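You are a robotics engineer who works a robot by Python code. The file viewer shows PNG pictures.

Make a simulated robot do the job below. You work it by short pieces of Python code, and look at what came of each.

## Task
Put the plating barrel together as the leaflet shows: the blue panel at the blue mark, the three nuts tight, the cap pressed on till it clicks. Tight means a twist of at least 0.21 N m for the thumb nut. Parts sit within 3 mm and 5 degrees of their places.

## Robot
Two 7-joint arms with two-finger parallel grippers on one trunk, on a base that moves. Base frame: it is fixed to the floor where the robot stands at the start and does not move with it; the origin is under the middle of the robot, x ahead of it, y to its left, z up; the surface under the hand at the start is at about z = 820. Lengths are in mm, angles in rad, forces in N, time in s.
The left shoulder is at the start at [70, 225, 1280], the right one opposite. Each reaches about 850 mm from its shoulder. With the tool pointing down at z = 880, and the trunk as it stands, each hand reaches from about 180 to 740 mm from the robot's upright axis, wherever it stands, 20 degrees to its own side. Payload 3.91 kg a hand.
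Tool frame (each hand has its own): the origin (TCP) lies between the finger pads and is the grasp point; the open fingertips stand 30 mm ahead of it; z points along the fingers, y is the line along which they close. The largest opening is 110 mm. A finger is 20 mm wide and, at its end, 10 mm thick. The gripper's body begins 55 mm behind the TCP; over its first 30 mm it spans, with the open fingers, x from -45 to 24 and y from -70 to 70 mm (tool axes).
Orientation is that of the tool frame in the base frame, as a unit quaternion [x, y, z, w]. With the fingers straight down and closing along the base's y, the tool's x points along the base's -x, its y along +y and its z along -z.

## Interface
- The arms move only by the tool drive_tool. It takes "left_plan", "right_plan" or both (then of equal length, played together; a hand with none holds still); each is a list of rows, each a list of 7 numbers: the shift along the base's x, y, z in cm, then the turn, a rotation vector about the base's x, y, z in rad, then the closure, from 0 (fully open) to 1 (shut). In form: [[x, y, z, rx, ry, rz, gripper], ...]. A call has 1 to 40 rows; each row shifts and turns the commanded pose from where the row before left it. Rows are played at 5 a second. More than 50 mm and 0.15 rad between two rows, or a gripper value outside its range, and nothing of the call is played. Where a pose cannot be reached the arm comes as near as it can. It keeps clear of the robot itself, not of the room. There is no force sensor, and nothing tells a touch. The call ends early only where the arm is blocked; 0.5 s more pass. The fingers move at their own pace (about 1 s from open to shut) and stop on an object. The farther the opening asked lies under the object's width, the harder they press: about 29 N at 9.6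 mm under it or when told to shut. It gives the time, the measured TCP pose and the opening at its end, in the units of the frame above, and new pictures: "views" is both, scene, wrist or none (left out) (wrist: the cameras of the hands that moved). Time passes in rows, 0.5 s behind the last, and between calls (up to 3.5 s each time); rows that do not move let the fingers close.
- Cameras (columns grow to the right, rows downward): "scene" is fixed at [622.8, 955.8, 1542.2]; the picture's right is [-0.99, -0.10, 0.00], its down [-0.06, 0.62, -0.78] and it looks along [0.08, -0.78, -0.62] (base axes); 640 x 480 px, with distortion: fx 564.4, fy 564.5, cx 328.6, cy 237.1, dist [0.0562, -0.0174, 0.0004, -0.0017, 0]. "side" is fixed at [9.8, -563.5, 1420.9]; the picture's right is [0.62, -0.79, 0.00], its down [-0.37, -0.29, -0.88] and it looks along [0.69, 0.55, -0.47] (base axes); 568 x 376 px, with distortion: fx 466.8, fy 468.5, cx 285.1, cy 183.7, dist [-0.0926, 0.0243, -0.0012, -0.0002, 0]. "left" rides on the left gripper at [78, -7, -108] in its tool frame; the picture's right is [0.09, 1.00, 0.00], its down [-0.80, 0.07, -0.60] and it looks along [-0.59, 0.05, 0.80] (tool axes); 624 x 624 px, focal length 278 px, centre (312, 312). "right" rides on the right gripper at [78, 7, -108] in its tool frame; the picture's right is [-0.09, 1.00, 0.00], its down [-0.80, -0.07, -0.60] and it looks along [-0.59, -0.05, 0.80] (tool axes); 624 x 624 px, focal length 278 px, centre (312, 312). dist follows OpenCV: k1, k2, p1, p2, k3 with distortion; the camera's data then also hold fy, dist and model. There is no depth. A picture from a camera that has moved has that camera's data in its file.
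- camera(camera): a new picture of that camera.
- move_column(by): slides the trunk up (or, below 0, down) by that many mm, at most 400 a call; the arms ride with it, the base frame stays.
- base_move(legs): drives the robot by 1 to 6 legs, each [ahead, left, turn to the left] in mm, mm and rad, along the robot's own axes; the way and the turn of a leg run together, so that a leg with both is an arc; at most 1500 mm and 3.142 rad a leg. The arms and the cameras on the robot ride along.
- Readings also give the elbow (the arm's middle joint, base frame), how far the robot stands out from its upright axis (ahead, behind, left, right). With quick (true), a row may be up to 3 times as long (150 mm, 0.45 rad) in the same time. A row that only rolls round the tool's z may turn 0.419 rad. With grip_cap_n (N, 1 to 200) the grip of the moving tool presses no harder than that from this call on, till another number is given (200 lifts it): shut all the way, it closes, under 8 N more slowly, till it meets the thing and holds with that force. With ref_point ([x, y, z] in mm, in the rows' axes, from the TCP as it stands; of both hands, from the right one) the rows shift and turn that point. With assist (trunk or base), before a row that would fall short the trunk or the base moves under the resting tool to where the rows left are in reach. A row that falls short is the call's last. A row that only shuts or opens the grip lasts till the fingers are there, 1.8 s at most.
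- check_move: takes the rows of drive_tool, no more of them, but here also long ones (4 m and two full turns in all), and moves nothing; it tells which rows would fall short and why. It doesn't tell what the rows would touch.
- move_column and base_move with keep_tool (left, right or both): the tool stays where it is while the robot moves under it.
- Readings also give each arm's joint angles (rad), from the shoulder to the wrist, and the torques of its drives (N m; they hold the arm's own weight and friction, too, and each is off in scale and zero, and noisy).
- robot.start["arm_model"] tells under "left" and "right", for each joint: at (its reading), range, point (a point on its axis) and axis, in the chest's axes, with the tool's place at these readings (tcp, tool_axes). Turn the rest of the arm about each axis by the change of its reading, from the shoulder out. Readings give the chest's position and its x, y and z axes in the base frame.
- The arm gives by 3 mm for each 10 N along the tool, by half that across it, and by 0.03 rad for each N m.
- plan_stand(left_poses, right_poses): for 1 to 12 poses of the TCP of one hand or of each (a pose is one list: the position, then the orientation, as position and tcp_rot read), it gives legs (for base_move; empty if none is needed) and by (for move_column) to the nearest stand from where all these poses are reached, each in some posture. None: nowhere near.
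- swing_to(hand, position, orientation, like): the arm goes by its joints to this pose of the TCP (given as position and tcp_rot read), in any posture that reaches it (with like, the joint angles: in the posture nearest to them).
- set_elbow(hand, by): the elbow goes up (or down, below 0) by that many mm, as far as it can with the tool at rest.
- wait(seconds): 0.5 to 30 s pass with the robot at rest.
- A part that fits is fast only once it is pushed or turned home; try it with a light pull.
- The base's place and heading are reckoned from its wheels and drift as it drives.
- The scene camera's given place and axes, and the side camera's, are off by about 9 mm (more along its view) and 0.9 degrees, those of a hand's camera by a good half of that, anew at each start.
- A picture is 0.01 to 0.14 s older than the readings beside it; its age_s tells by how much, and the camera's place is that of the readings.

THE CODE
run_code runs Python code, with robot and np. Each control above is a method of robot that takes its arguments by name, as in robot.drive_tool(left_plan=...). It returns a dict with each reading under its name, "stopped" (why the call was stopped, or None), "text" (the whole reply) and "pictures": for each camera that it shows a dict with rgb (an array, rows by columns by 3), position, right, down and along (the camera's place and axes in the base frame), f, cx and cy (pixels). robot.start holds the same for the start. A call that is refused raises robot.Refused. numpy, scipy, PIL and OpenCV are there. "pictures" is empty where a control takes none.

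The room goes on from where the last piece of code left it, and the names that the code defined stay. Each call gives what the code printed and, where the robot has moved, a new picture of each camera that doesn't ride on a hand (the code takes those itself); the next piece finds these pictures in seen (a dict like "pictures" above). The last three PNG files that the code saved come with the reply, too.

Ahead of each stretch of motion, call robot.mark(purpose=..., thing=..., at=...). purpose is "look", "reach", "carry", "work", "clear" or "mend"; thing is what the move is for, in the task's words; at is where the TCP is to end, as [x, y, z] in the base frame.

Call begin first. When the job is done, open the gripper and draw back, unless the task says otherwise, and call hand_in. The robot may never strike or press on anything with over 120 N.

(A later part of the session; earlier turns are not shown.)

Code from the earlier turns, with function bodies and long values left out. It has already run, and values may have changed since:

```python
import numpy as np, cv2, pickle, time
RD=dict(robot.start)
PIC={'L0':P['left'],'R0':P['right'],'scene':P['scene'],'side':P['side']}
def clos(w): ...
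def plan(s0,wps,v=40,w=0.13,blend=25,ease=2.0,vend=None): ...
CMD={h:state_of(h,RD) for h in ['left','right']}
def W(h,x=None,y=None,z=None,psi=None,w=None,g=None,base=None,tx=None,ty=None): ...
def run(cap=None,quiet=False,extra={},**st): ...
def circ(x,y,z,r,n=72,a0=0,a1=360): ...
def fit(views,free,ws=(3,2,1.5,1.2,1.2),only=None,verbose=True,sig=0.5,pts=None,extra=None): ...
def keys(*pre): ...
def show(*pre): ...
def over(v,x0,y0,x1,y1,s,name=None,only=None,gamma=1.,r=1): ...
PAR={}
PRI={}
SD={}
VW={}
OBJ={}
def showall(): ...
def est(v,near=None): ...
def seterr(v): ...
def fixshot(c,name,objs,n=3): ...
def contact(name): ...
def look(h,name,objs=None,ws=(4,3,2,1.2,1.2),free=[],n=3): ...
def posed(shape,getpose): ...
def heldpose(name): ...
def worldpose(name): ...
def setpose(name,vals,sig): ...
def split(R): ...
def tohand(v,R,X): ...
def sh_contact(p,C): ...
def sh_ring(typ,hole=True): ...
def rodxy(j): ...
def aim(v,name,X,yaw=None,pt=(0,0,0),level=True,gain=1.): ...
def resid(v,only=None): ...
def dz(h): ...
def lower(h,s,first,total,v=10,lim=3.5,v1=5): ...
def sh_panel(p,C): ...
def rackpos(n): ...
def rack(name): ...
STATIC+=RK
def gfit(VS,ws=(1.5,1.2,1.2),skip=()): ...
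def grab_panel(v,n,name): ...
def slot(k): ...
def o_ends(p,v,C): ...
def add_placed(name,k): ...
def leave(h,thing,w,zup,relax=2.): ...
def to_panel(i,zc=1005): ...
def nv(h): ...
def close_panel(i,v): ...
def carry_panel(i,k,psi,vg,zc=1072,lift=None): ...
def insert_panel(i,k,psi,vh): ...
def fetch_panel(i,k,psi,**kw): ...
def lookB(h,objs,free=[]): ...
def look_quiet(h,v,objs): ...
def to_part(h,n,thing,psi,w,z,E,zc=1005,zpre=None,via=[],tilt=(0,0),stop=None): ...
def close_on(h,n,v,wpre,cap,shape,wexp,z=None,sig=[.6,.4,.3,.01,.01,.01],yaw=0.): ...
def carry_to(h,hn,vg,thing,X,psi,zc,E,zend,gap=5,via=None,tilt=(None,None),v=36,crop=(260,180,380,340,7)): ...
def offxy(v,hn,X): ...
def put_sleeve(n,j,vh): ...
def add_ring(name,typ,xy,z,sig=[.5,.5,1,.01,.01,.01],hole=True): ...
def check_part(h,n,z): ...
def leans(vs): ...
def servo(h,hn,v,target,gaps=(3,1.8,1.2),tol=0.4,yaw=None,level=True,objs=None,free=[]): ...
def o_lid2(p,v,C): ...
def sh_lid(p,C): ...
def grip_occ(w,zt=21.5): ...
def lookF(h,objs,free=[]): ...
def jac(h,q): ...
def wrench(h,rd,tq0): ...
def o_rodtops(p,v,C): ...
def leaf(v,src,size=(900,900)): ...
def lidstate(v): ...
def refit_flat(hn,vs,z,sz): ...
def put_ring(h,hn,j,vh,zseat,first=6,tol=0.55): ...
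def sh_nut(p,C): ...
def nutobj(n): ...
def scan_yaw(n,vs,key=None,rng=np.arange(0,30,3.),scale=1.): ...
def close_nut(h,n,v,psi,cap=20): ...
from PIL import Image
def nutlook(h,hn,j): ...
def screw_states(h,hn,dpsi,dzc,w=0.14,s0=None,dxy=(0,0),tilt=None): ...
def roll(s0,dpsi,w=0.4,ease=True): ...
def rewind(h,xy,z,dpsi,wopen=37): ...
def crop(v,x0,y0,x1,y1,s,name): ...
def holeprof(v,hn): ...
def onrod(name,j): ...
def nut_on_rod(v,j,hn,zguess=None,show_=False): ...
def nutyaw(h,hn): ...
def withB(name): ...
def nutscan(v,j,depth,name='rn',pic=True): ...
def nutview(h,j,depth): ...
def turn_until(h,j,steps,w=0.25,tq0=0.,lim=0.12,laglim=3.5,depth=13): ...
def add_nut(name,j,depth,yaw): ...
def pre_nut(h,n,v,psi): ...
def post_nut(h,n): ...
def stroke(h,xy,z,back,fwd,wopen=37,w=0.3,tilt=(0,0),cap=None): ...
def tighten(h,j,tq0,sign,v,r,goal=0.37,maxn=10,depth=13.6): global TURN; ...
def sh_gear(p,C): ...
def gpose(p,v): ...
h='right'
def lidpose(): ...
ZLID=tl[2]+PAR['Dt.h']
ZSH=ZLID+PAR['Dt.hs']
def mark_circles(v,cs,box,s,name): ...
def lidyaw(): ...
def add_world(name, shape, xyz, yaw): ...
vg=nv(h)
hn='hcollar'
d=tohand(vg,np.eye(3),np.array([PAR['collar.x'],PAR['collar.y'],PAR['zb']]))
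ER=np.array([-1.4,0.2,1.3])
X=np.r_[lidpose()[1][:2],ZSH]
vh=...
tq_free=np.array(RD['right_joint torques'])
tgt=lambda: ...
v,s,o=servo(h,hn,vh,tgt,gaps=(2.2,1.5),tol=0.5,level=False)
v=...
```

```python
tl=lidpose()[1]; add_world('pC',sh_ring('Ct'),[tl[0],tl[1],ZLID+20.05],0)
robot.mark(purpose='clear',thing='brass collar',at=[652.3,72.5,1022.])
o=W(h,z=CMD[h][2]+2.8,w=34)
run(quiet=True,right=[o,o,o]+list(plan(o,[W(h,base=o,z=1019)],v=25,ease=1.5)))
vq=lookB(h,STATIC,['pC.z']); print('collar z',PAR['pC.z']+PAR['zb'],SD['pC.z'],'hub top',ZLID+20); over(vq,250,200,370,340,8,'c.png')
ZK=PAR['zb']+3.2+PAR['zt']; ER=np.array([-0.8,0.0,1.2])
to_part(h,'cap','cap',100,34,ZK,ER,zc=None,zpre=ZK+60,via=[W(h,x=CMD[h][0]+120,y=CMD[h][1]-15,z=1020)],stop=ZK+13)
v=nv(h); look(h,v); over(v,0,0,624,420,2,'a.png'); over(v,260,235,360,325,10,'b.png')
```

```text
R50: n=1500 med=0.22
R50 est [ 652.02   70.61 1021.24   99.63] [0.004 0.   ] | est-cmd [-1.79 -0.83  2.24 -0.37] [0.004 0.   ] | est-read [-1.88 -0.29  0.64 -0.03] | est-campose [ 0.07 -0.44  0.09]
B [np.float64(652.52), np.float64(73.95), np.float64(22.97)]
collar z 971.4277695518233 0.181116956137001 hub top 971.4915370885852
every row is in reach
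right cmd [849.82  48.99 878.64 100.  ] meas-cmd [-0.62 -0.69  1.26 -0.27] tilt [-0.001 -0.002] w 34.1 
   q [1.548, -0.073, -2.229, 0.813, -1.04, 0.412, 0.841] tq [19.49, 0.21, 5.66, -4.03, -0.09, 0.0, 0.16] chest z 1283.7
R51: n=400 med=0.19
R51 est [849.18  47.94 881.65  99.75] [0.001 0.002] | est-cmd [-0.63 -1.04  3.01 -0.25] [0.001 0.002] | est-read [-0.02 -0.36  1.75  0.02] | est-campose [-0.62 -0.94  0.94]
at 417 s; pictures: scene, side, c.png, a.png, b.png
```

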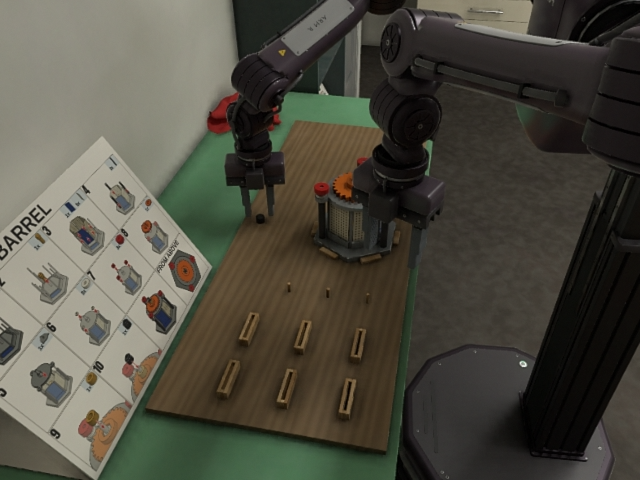

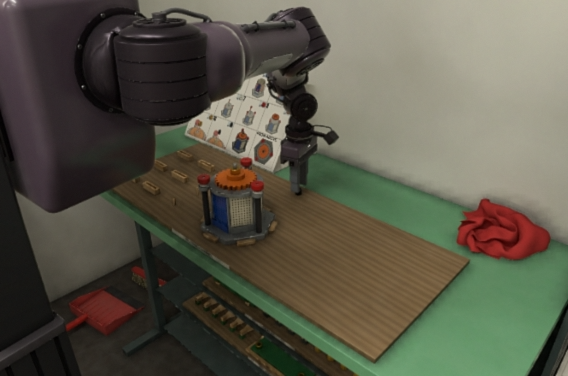

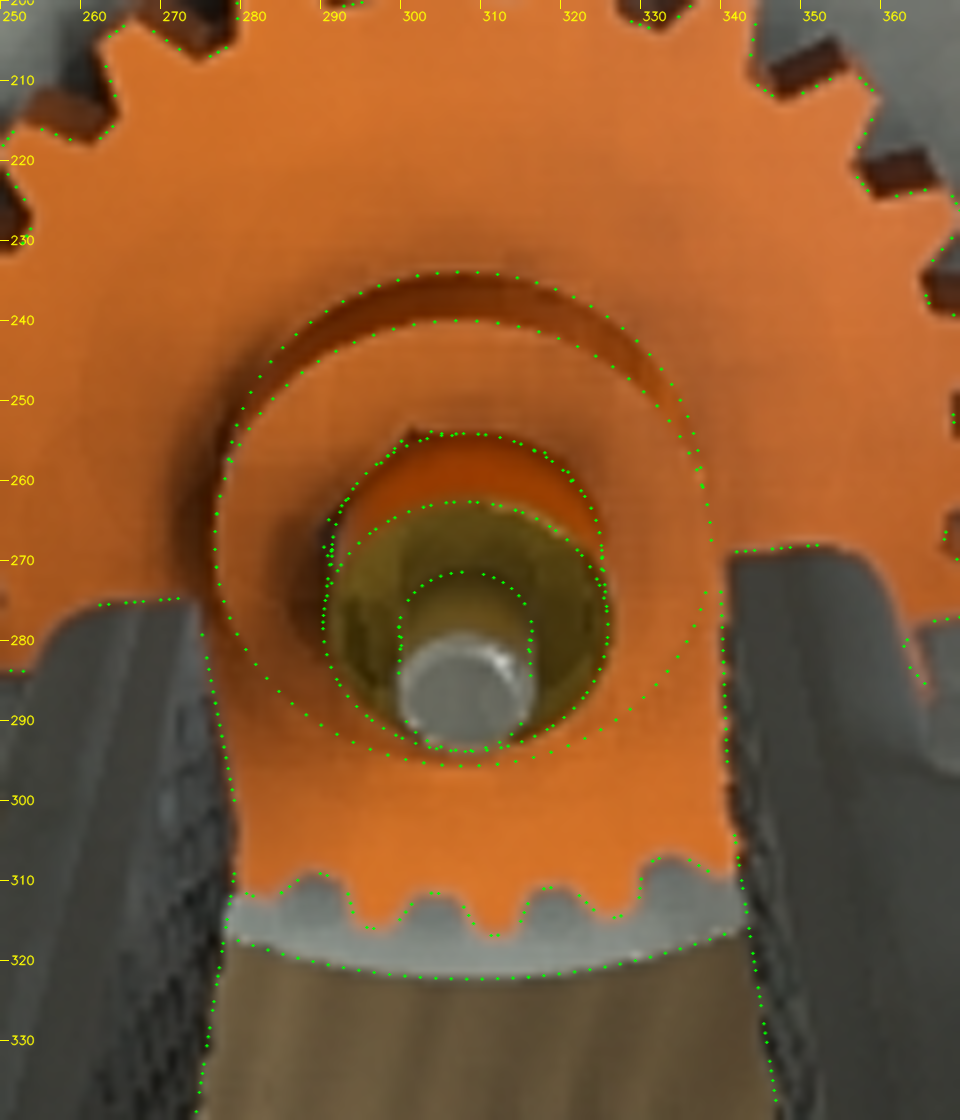

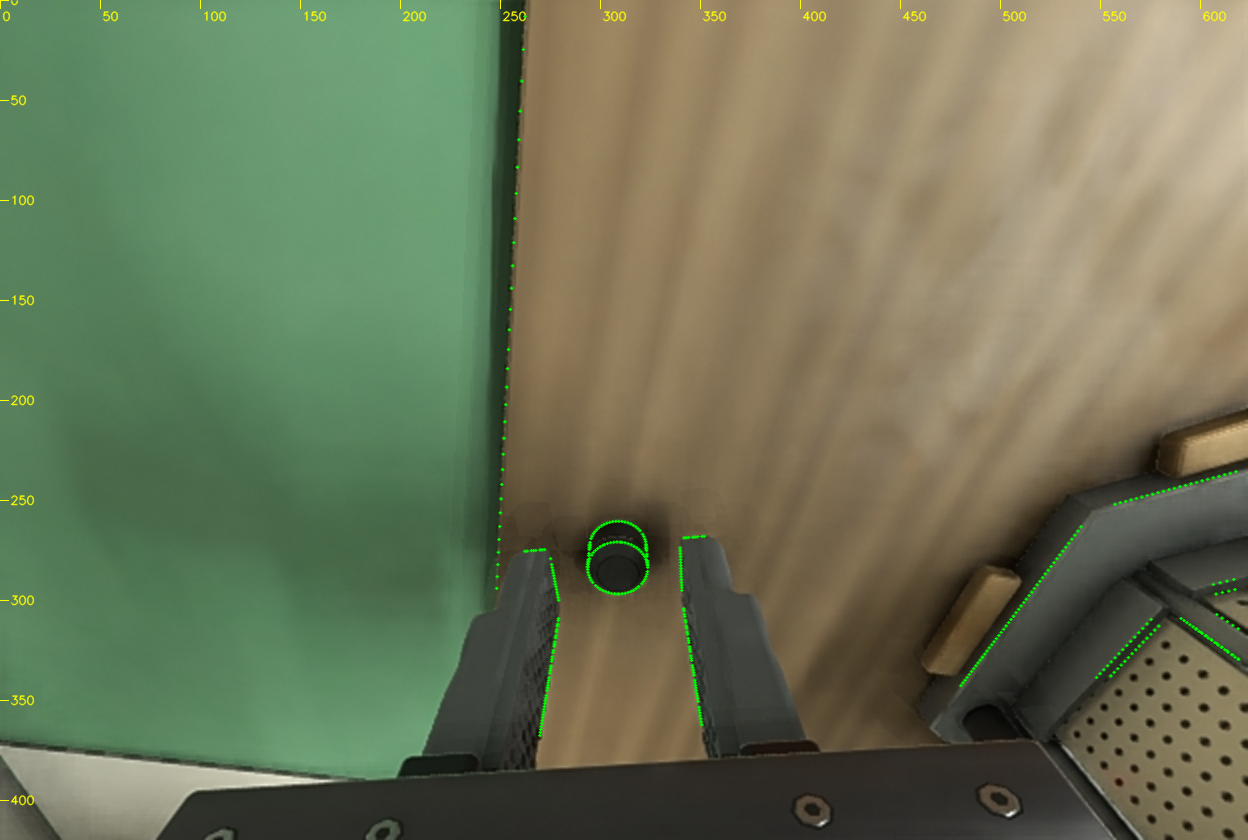

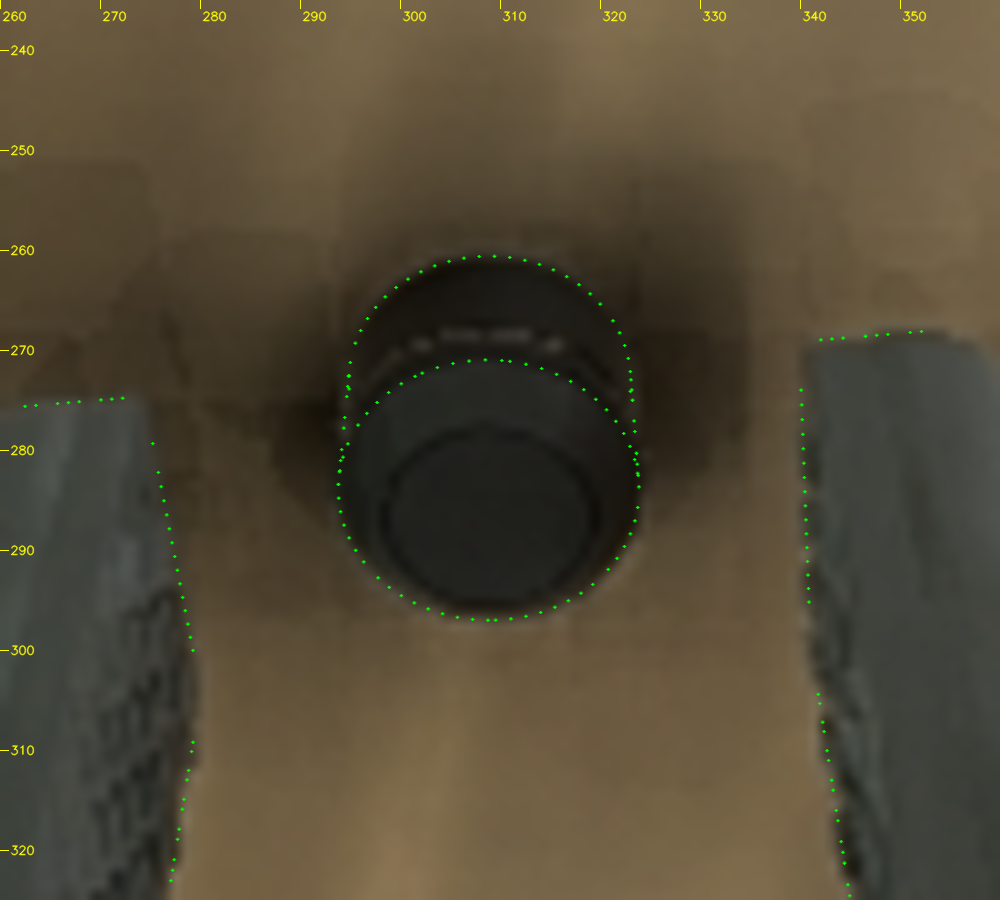

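```python
for k,x,s_ in [('At.r2',6.,1),('At.h2',16.5,2),('At.h',13,1),('At.r',8.6,.5)]: PAR[k]=float(x); PRI[k]=(float(x),s_)
ringcap=sh_ring('At',False)
def sh_cap(p,C):
    cs,so=ringcap(p,C); return list(cs)+[circ(0,0,p['At.h2'],p['At.r2'],50)],so
OBJ['cap']=posed(sh_cap,lambda p,v:(np.eye(3),np.array([p['cap.x'],p['cap.y'],p['zb']])))
vK=v
for k,x,s_ in [('cap.x',849.1,.3),('cap.y',48.96,.3)]: PRI[k]=(x,s_)
def gam(v,box,s,name,g=0.5):
    x0,y0,x1,y1=box; im=(255*(PIC[v]['rgb'][y0:y1,x0:x1]/255.*2.2).clip(0,1)**0.8).astype(np.uint8); Image.fromarray(im).resize(((x1-x0)*s,(y1-y0)*s),Image.LANCZOS).save(name)
fit([vK,'R25','R26'],['At.r2','At.h2'],only=['cap'],ws=(3,2,1.5,1.2)); fit([vK,'R25','R26'],keys('At')+keys('cap')+keys(vK),ws=(1.5,1.2,1.2)); show('At'); show('cap'); seterr(vK)
over(vK,280,250,340,310,14,'b.png'); gam(vK,(280,250,340,310),14,'c.png'); over('R26',310,175,370,245,12,'a.png')
```

```text
R51: n=136 med=0.24 | R25: n=172 med=0.19 | R26: n=177 med=0.22
R51: n=434 med=0.22 | R25: n=597 med=0.28 | R26: n=589 med=0.25
At h=12.12(0.20) r=8.83(0.03) r2=5.57(0.03) h2=15.60(0.20)
cap x=849.10(0.03) y=48.90(0.05)
R51 est [849.34  47.55 881.64  99.64] [0.002 0.003] | est-cmd [-0.48 -1.43  3.   -0.36] [0.002 0.003] | est-read [ 0.14 -0.75  1.74 -0.09] | est-campose [-0.46 -1.33  0.93]
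at 417 s; pictures: b.png, c.png, a.png
```

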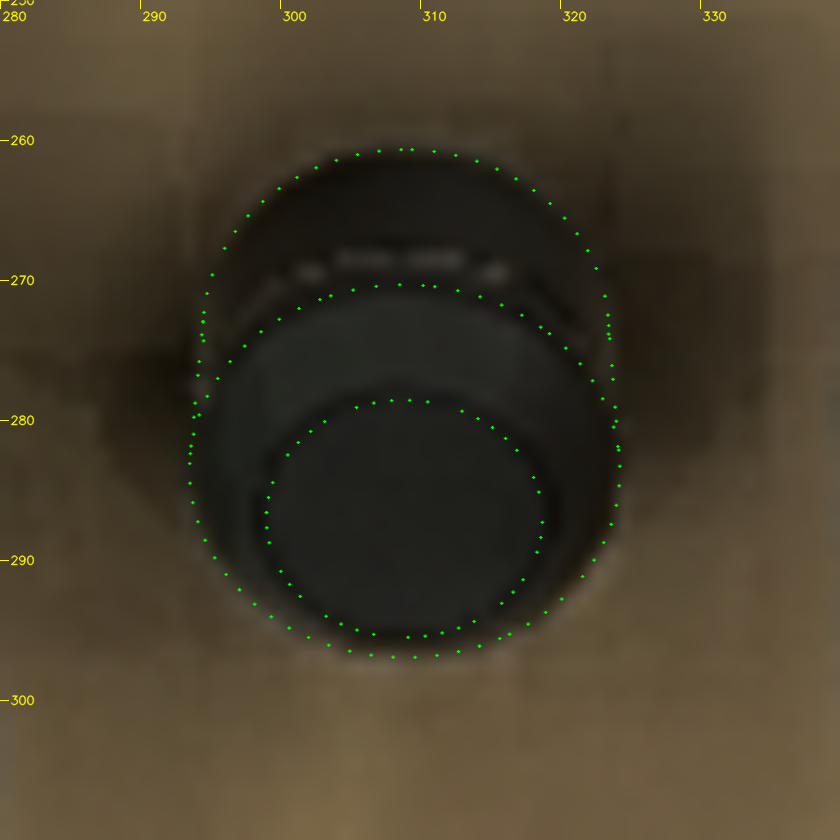

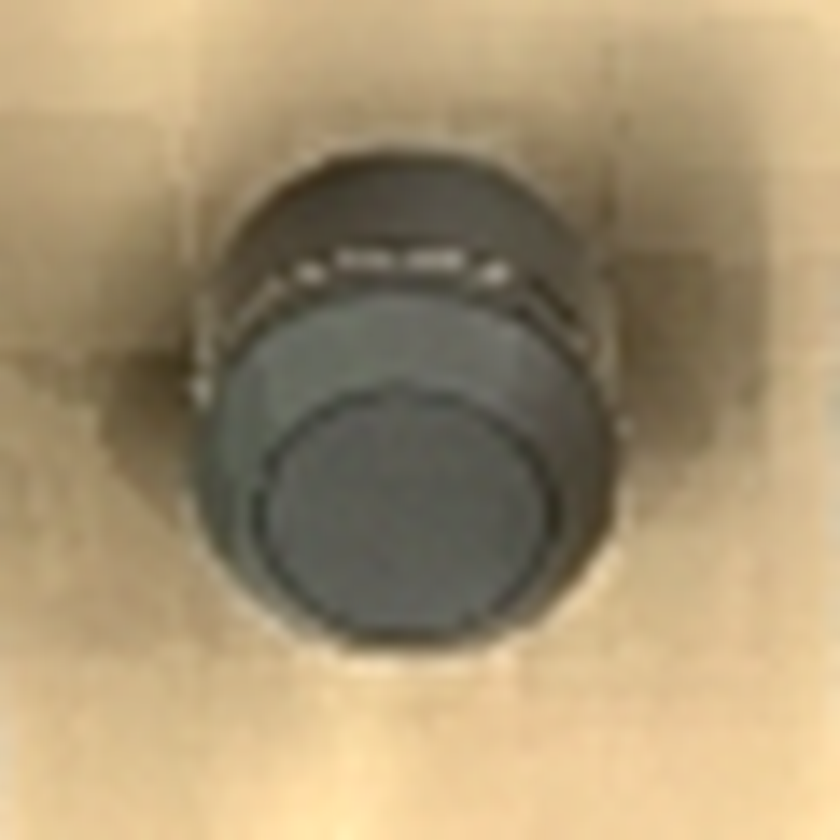

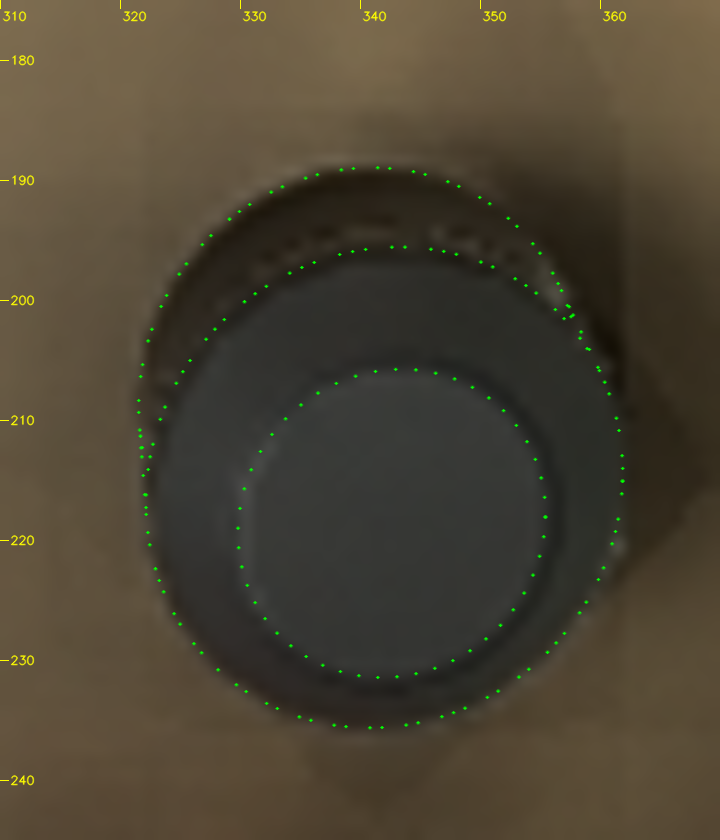

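```python
e=est(vK); s=CMD[h].copy(); s[:2]+=np.array([PAR['cap.x'],PAR['cap.y']])-e[:2]; s[2]+=ZK-e[2]; s[4:6]-=0.6*e[4:6]; s[6]=clos(25); print(s-CMD[h])
run(right=list(plan(CMD[h],[s],v=6,ease=0.5))+[W(h,base=s,g=1)],cap=200)
for k in keys('cap'): PRI[k]=(PAR[k],0.35)
PRI['cap.x']=(PAR['cap.x'],1.0)
vg=nv(h); look(h,vg,free=keys('cap')); show('cap'); over(vg,0,0,624,420,2,'a.png'); over(vg,275,255,345,325,12,'b.png')
print(tohand(vg,np.eye(3),np.array([PAR['cap.x'],PAR['cap.y'],PAR['zb']])))
```

```text
[ -0.234   1.349 -14.8     0.     -0.001  -0.002   0.082]
right cmd [849.58  50.34 863.84 100.  ] meas-cmd [-0.08  0.26  0.96 -0.18] tilt [-0.003 -0.003] w 16.6 
   q [1.51, -0.099, -2.244, 0.766, -1.025, 0.408, 0.834] tq [19.07, -0.46, 4.6, -3.84, -0.18, -0.05, 0.07] chest z 1283.7
R52: n=316 med=0.28
R52 est [848.46  50.65 866.1   99.78] [-0.003  0.   ] | est-cmd [-1.12  0.31  2.26 -0.22] [-0.002  0.002] | est-read [-1.04  0.05  1.3  -0.04] | est-campose [-0.41 -1.19  0.75]
cap x=848.50(0.16) y=49.19(0.26)
[ -1.363   0.198 -24.364  -0.001  -0.003  -1.741]
at 419 s; pictures: scene, side, a.png, b.png
```

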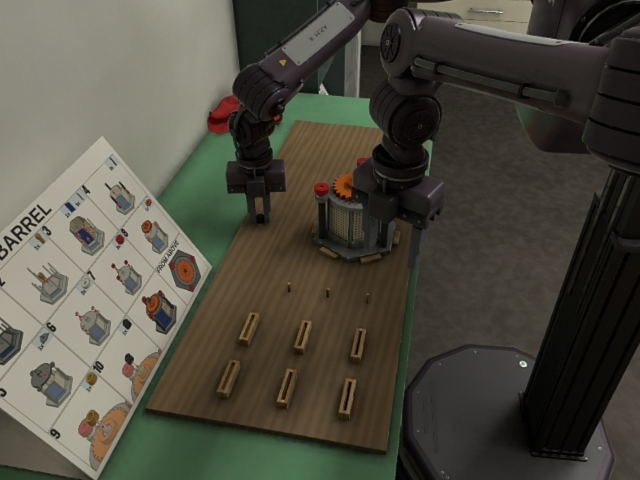

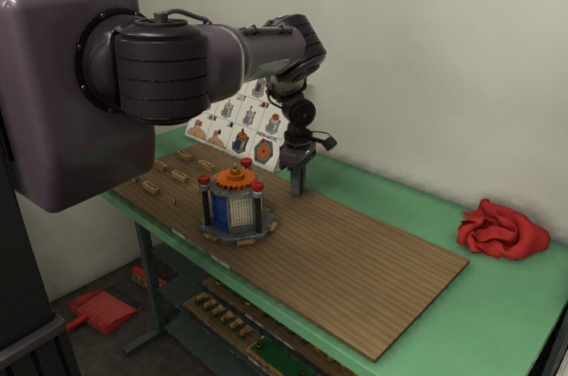

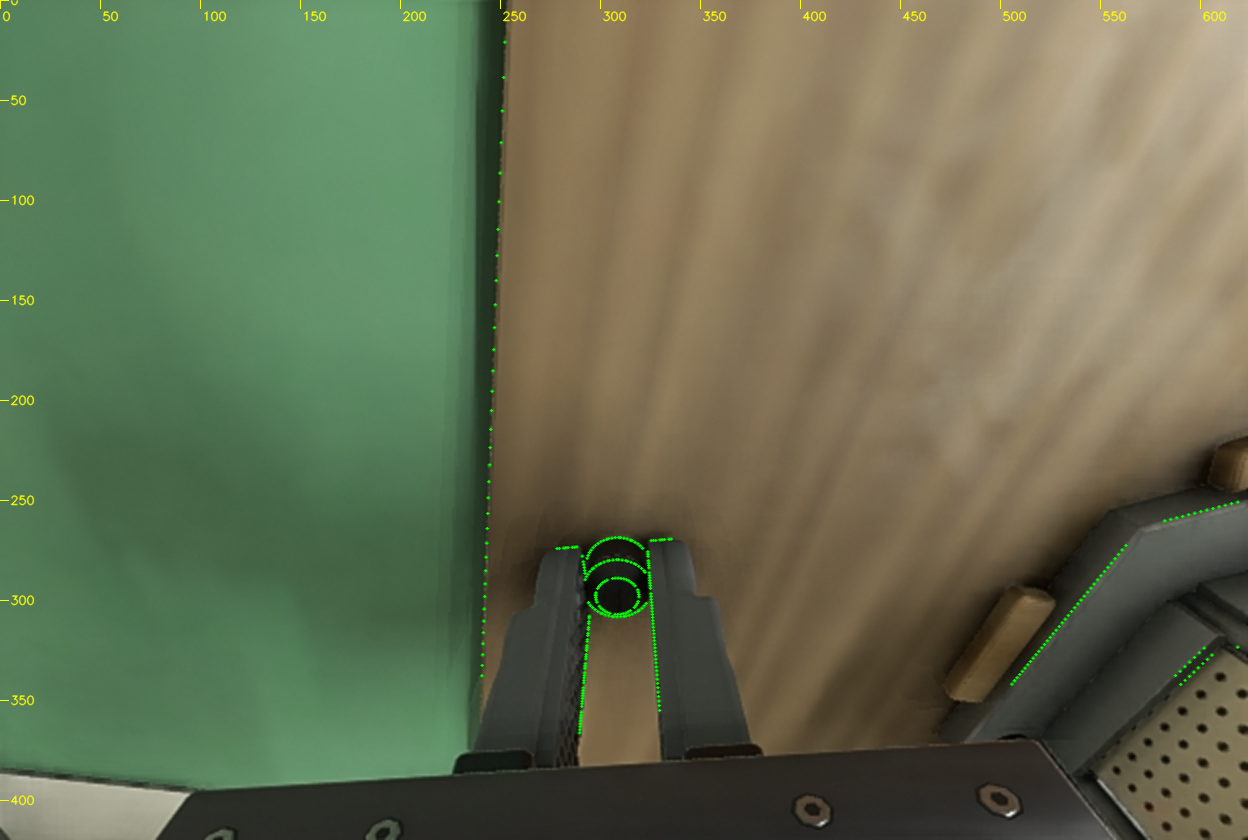

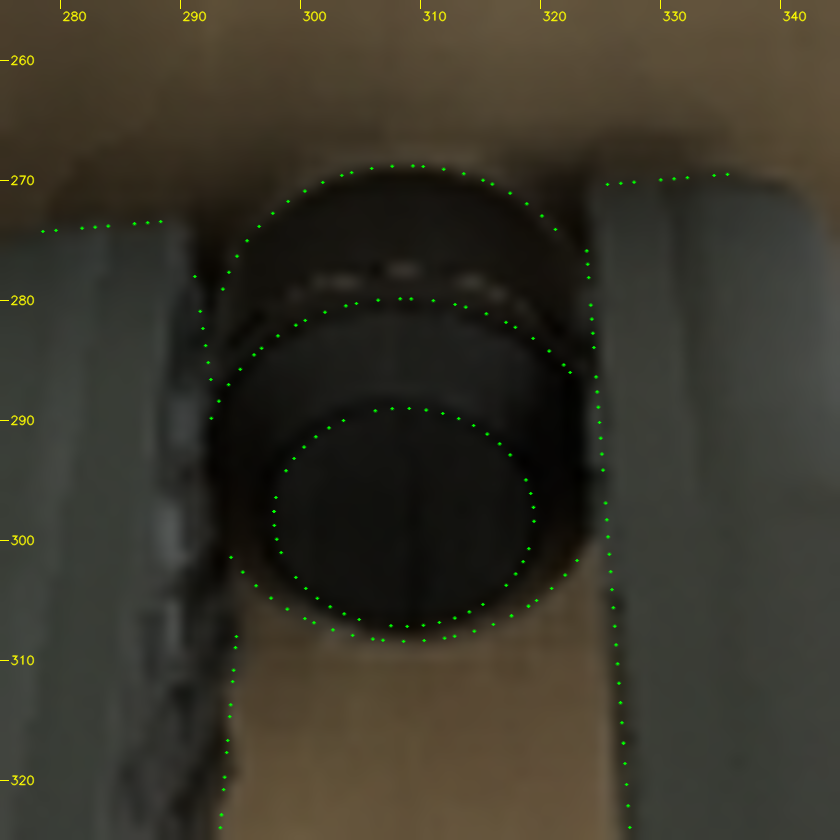

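```python
STATIC.remove('cap'); VW[vg]['objs'].remove('cap'); hn='hcap'
d=tohand(vg,np.eye(3),np.array([PAR['cap.x'],PAR['cap.y'],PAR['zb']]))
setpose(hn,d,[1.0,.5,.3,.004,.004,.01]); OBJ[hn]=posed(sh_cap,heldpose(hn)); VW[vg]['objs'].append(hn)
ER=np.array([-1.0,0.3,1.7]); X=np.r_[lidpose()[1][:2],ZSH]
vh=carry_to(h,hn,vg,'cap',X,100,1030,ER,ZLID+31.7,gap=3.5,via=[W(h,z=920),W(h,x=CMD[h][0]-50,y=CMD[h][1]+6,z=1028)],tilt=(0,0),v=36,crop=(265,240,355,325,10))
aim(vh,hn,np.r_[lidpose()[1][:2],ZSH]); print(RD['right_joint torques'])
```

```text
every row is in reach
right cmd [ 653.17   75.59 1019.56  100.  ] meas-cmd [-3.47 -2.29  1.44 -0.18] tilt [-0.001 -0.002] w 16.7 
   q [1.95, 0.234, -1.946, 1.913, -1.185, 0.248, 1.489] tq [14.69, 1.67, 8.51, -2.64, -0.22, 0.07, 0.07] chest z 1280.2
R53: n=1480 med=0.23
R53 est [ 649.85   74.31 1020.99   99.78] [-0.003 -0.005] | est-cmd [-3.31 -1.28  1.44 -0.22] [-0.003 -0.005] | est-read [ 0.15  1.01 -0.01 -0.04] | est-campose [-0.34 -1.18  1.69]
B [np.float64(652.32), np.float64(74.08), np.float64(22.97)]
hcap x=-1.14(0.17) y=0.03(0.08) z=-24.35(0.26) a=-0.0007(0.0038) b=-0.0046(0.0038) c=-1.7414(0.0100)
part at [650.15  73.12 996.65] tilt [ 0.002 -0.005] yaw 0.0 -> off [ 1.85  1.52 -3.25] dyaw 0.0
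[14.69, 1.67, 8.51, -2.64, -0.22, 0.07, 0.07]
at 421 s; pictures: scene, side, a.png, b.png
```

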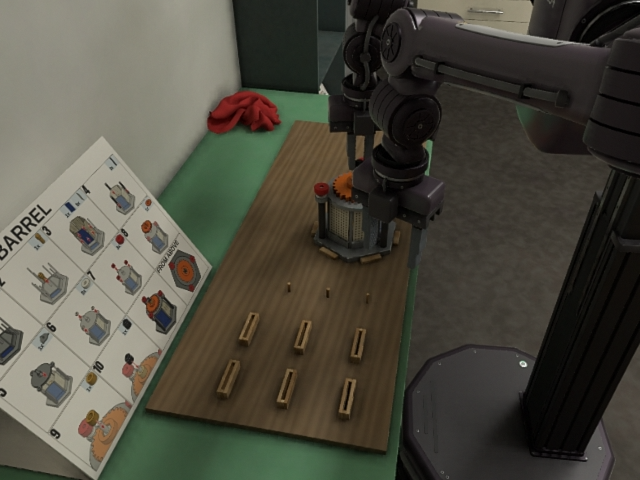

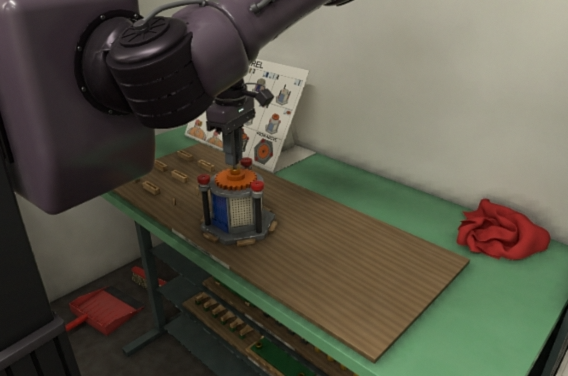

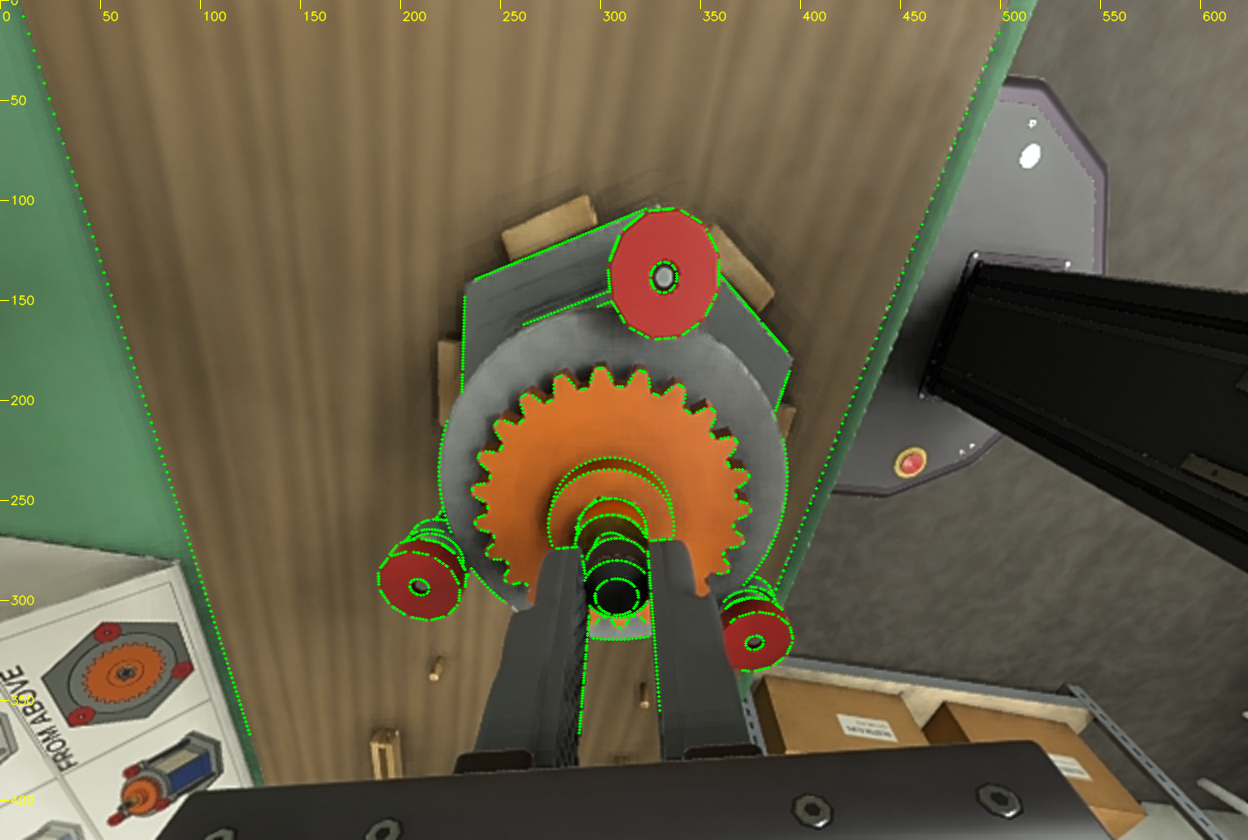

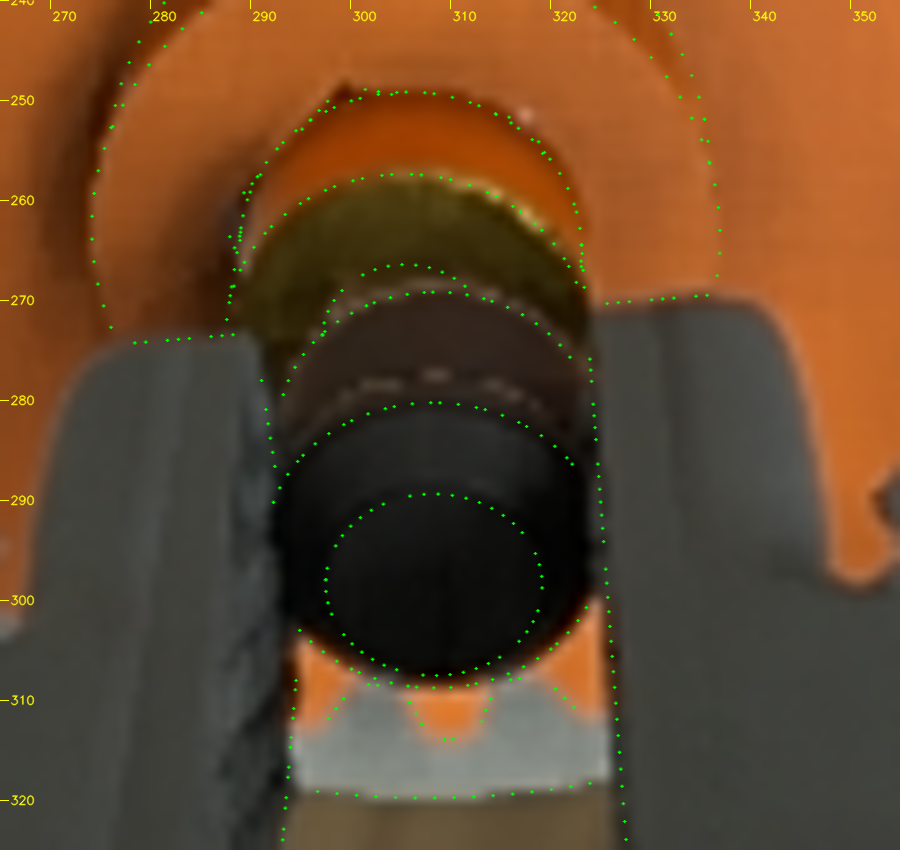

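```python
PAR[hn+'.x']=-1.2; PAR[hn+'.y']=0.1
tq_free=np.array(RD['right_joint torques']); tgt=lambda:np.r_[lidpose()[1][:2],ZSH]
s=aim(vh,hn,tgt()+[0,0,2.2],level=False); s[:2]=CMD[h][:2]+0.8*(s[:2]-CMD[h][:2])
run(quiet=True,right=[s]); v=lookB(h,STATIC+[hn])
v,s,o=servo(h,hn,v,tgt,gaps=(1.5,),tol=0.55,level=False); print(o,s,dz(h))
over(v,265,240,355,325,10,'b.png')
```

```text
part at [650.09  73.05 996.65] tilt [ 0.002 -0.005] yaw 0.0 -> off [ 1.91  1.59 -1.05] dyaw 0.0
R54: n=1497 med=0.25
R54 est [ 651.45   75.37 1020.49   99.77] [-0.002 -0.005] | est-cmd [-3.24 -1.49  1.98 -0.23] [-0.002 -0.005] | est-read [-1.25 -0.53  0.89  0.12] | est-campose [-0.47  0.1   0.51]
B [np.float64(652.25), np.float64(74.08), np.float64(22.96)]
part at [651.69  74.14 996.14] tilt [ 0.003 -0.005] yaw -0.0 -> off [ 0.24  0.51 -1.24] dyaw 0.0
R55: n=1495 med=0.24
R55 est [ 652.24   76.31 1019.37   99.78] [-0.001 -0.005] | est-cmd [-2.69 -1.06  2.11 -0.22] [-0.001 -0.005] | est-read [-1.36  0.61  1.57  0.12] | est-campose [0.26 0.51 0.65]
B [np.float64(652.22), np.float64(74.04), np.float64(22.95)]
part at [652.47  75.08 995.02] tilt [ 0.003 -0.005] yaw 0.0 -> off [-0.57 -0.48 -1.63] dyaw 0.0
0.7438688431434765 [ 654.363   76.896 1015.632  100.       0.       0.       1.   ] 0.5404480092005315
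at 422 s; pictures: scene, side, b.png
```

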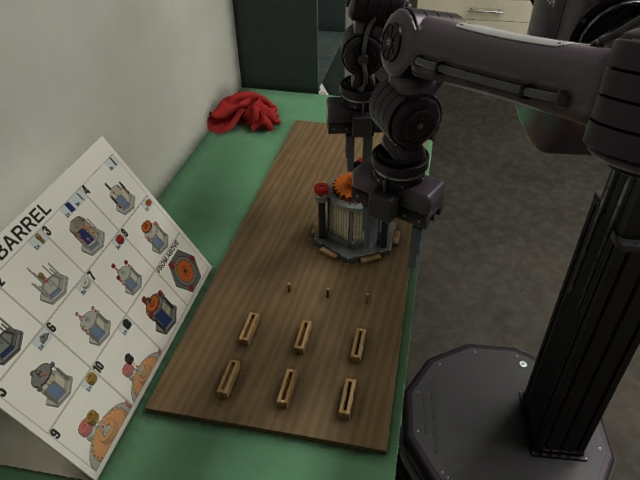

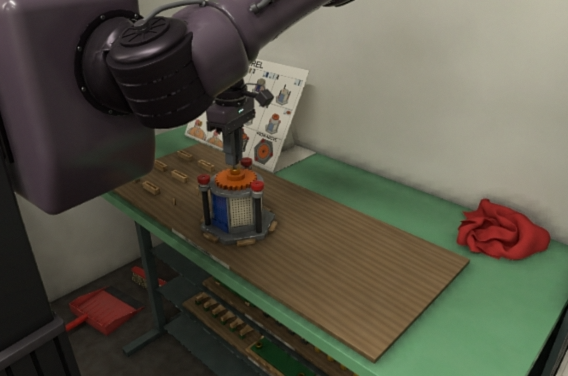

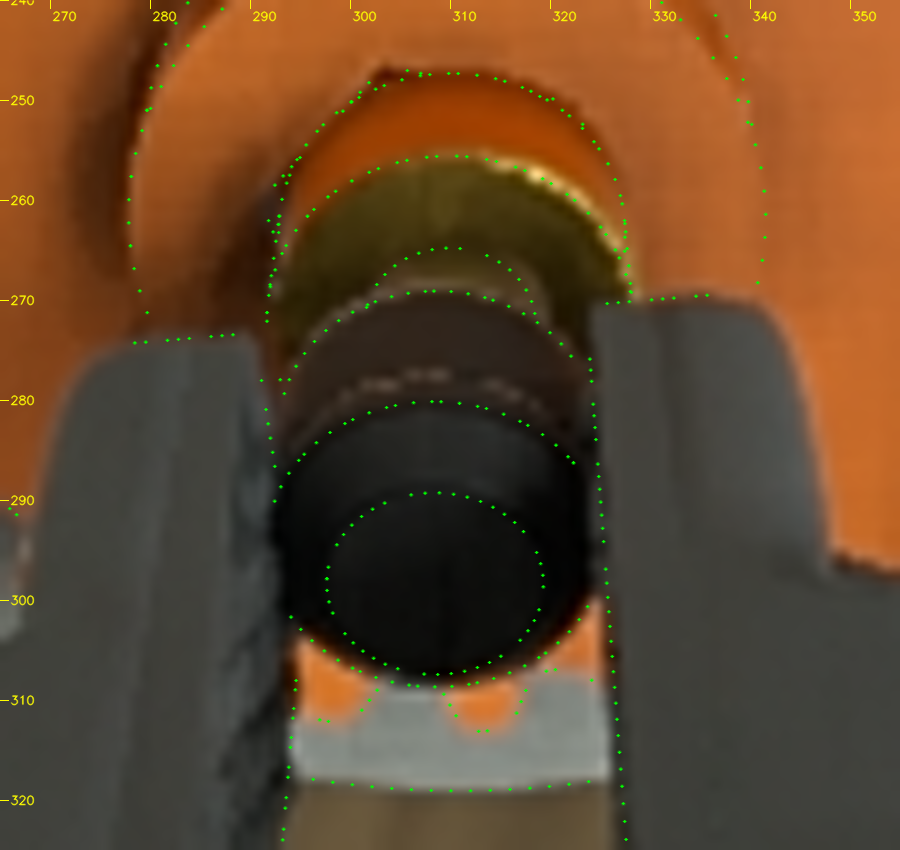

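```python
tq_free=np.array(RD['right_joint torques'])
s[:2]=CMD[h][:2]+0.7*(s[:2]-CMD[h][:2]); s_top=s.copy(); a=s.copy(); a[2]-=5
run(quiet=True,right=plan(CMD[h],[s,a],v=4,blend=0.3,ease=0.5))
def caplook():
    v=lookB(h,STATIC+[hn],keys(hn)); show(hn); o,g=offxy(v,hn,tgt()); R,t=heldpose(hn)(PAR,v)
    print('cmd z',CMD[h][2].round(2),'dz',round(dz(h),2),'on shaft',round(-g,2),'off',o,'tilt',R[:2,2],'wrench',wrench(h,RD,tq_free)[0]); over(v,265,240,355,325,10,'b.png'); return v
PRI[hn+'.x']=(-1.2,0.3); PRI[hn+'.z']=(-24.35,1.0)
v=caplook()
```

```text
R56: n=1483 med=0.24
R56 est [ 651.78   76.74 1012.99   99.78] [-0.004 -0.004] | est-cmd [-2.75 -0.3   2.35 -0.22] [-0.004 -0.004] | est-read [-1.72 -0.06  2.49  0.12] | est-campose [-0.3  -1.44  0.87]
B [np.float64(652.19), np.float64(74.17), np.float64(22.96)]
hcap x=-1.44(0.23) y=0.09(0.09) z=-24.06(0.36) a=-0.0006(0.0038) b=-0.0047(0.0038) c=-1.7414(0.0100)
cmd z 1010.63 dz -0.13 on shaft 4.46 off [-0.165 -0.479] tilt [-0.004 -0.001] wrench [-2.031 -3.023  1.972  0.387 -0.164  0.094]
at 423 s; pictures: scene, side, b.png
```

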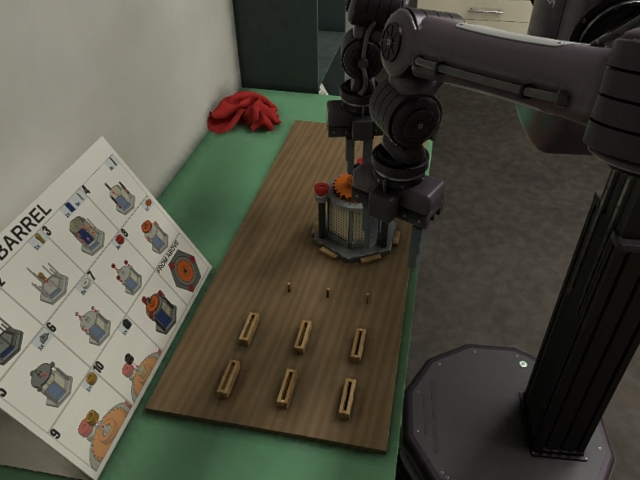

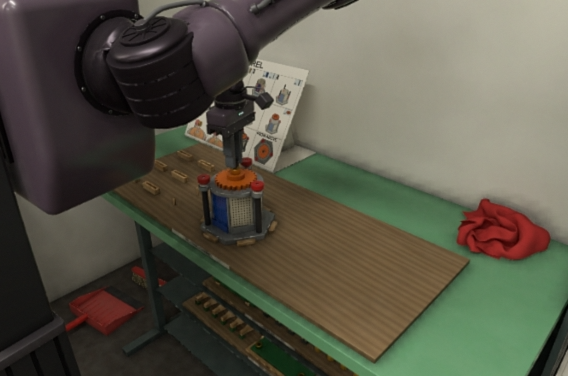

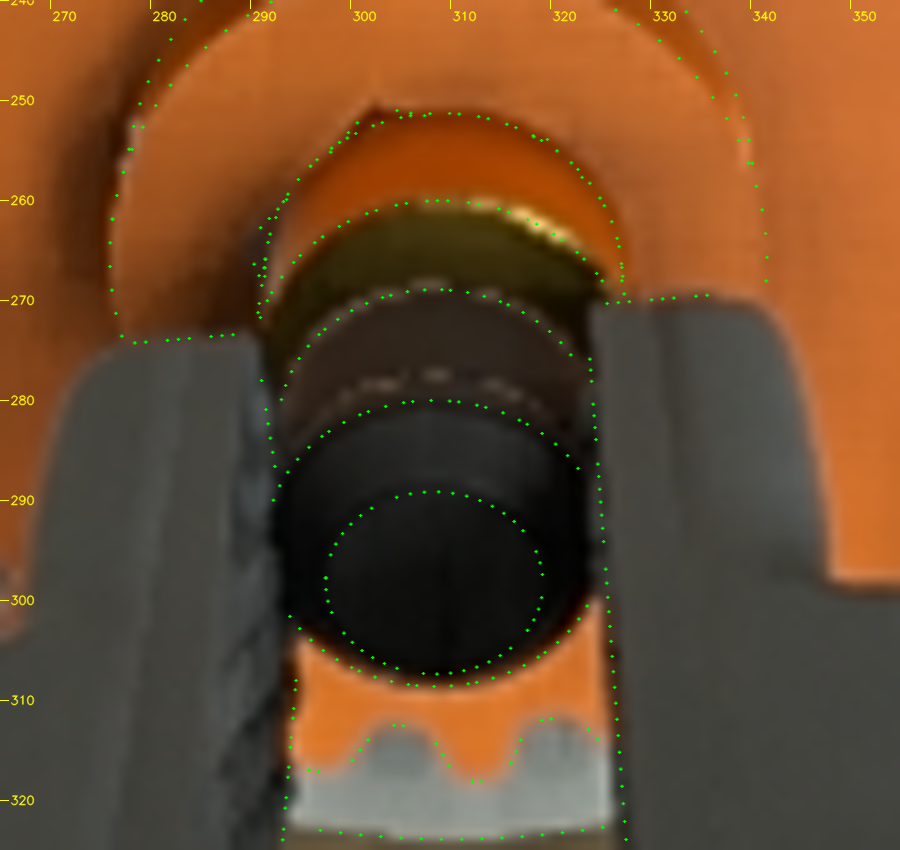

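```python
robot.mark(purpose='work',thing='cap',at=[652.,76.,1007.5])
a=W(h,y=CMD[h][1]-0.3,z=CMD[h][2]-8.0)
run(quiet=True,right=plan(CMD[h],[a],v=3,ease=0.5)); v=caplook()
```

```text
R57: n=1480 med=0.25
R57 est [ 651.88   76.51 1009.31   99.77] [-0.002 -0.008] | est-cmd [-2.66 -0.23  6.68 -0.23] [-0.002 -0.008] | est-read [ 0.08  1.31  1.21 -0.05] | est-campose [-0.05 -0.91  3.09]
B [np.float64(652.18), np.float64(74.26), np.float64(22.97)]
hcap x=-1.25(0.22) y=0.07(0.09) z=-24.24(0.35) a=-0.0004(0.0038) b=-0.0043(0.0038) c=-1.7414(0.0100)
cmd z 1002.63 dz 5.47 on shaft 8.32 off [-0.345 -0.409] tilt [-0.007 -0.003] wrench [-2.653 -1.86   8.141 -0.06   0.04   0.059]
at 424 s; pictures: scene, side, b.png
```

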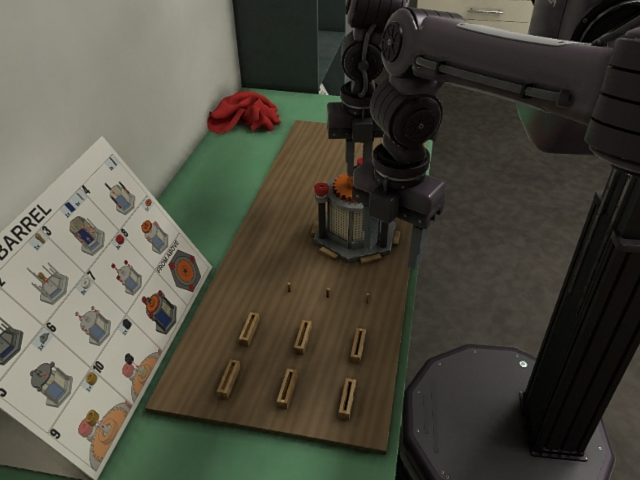

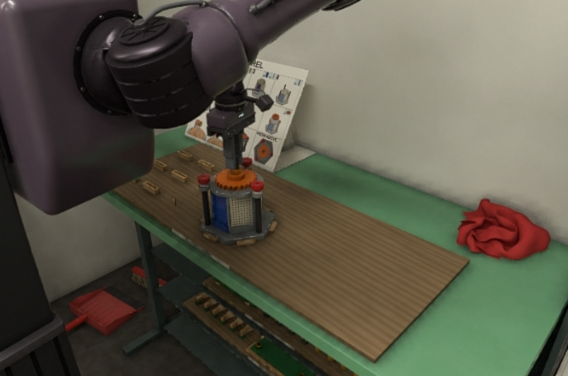

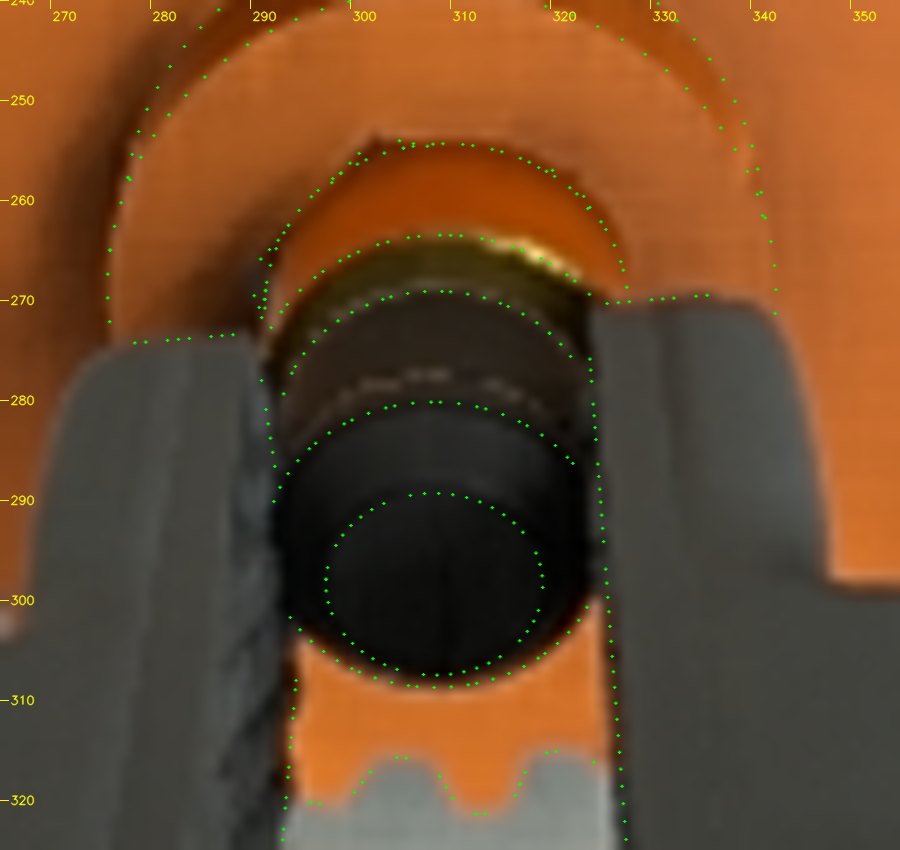

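```python
a=W(h,z=CMD[h][2]-4.5)
run(quiet=True,right=plan(CMD[h],[a],v=2,ease=0.5)); v=caplook(); print(RD['right_joint torques'])
```

```text
R58: n=1474 med=0.24
R58 est [ 651.39   76.38 1008.45   99.76] [-0.002 -0.009] | est-cmd [-3.15 -0.36 10.32 -0.24] [-0.002 -0.009] | est-read [-0.31  1.08  0.45  0.11] | est-campose [ 0.   -1.74 -0.06]
B [np.float64(652.09), np.float64(74.42), np.float64(22.96)]
hcap x=-1.27(0.21) y=0.10(0.09) z=-24.22(0.35) a=-0.0002(0.0038) b=-0.0045(0.0038) c=-1.7414(0.0100)
cmd z 998.13 dz 9.87 on shaft 9.15 off [ 0.057 -0.082] tilt [-0.008 -0.002] wrench [-2.701 -4.441 22.035  0.418  0.087  0.035]
[7.52, -1.1, 3.04, -2.32, 0.53, -0.64, 0.08]
at 425 s; pictures: scene, side, b.png
```

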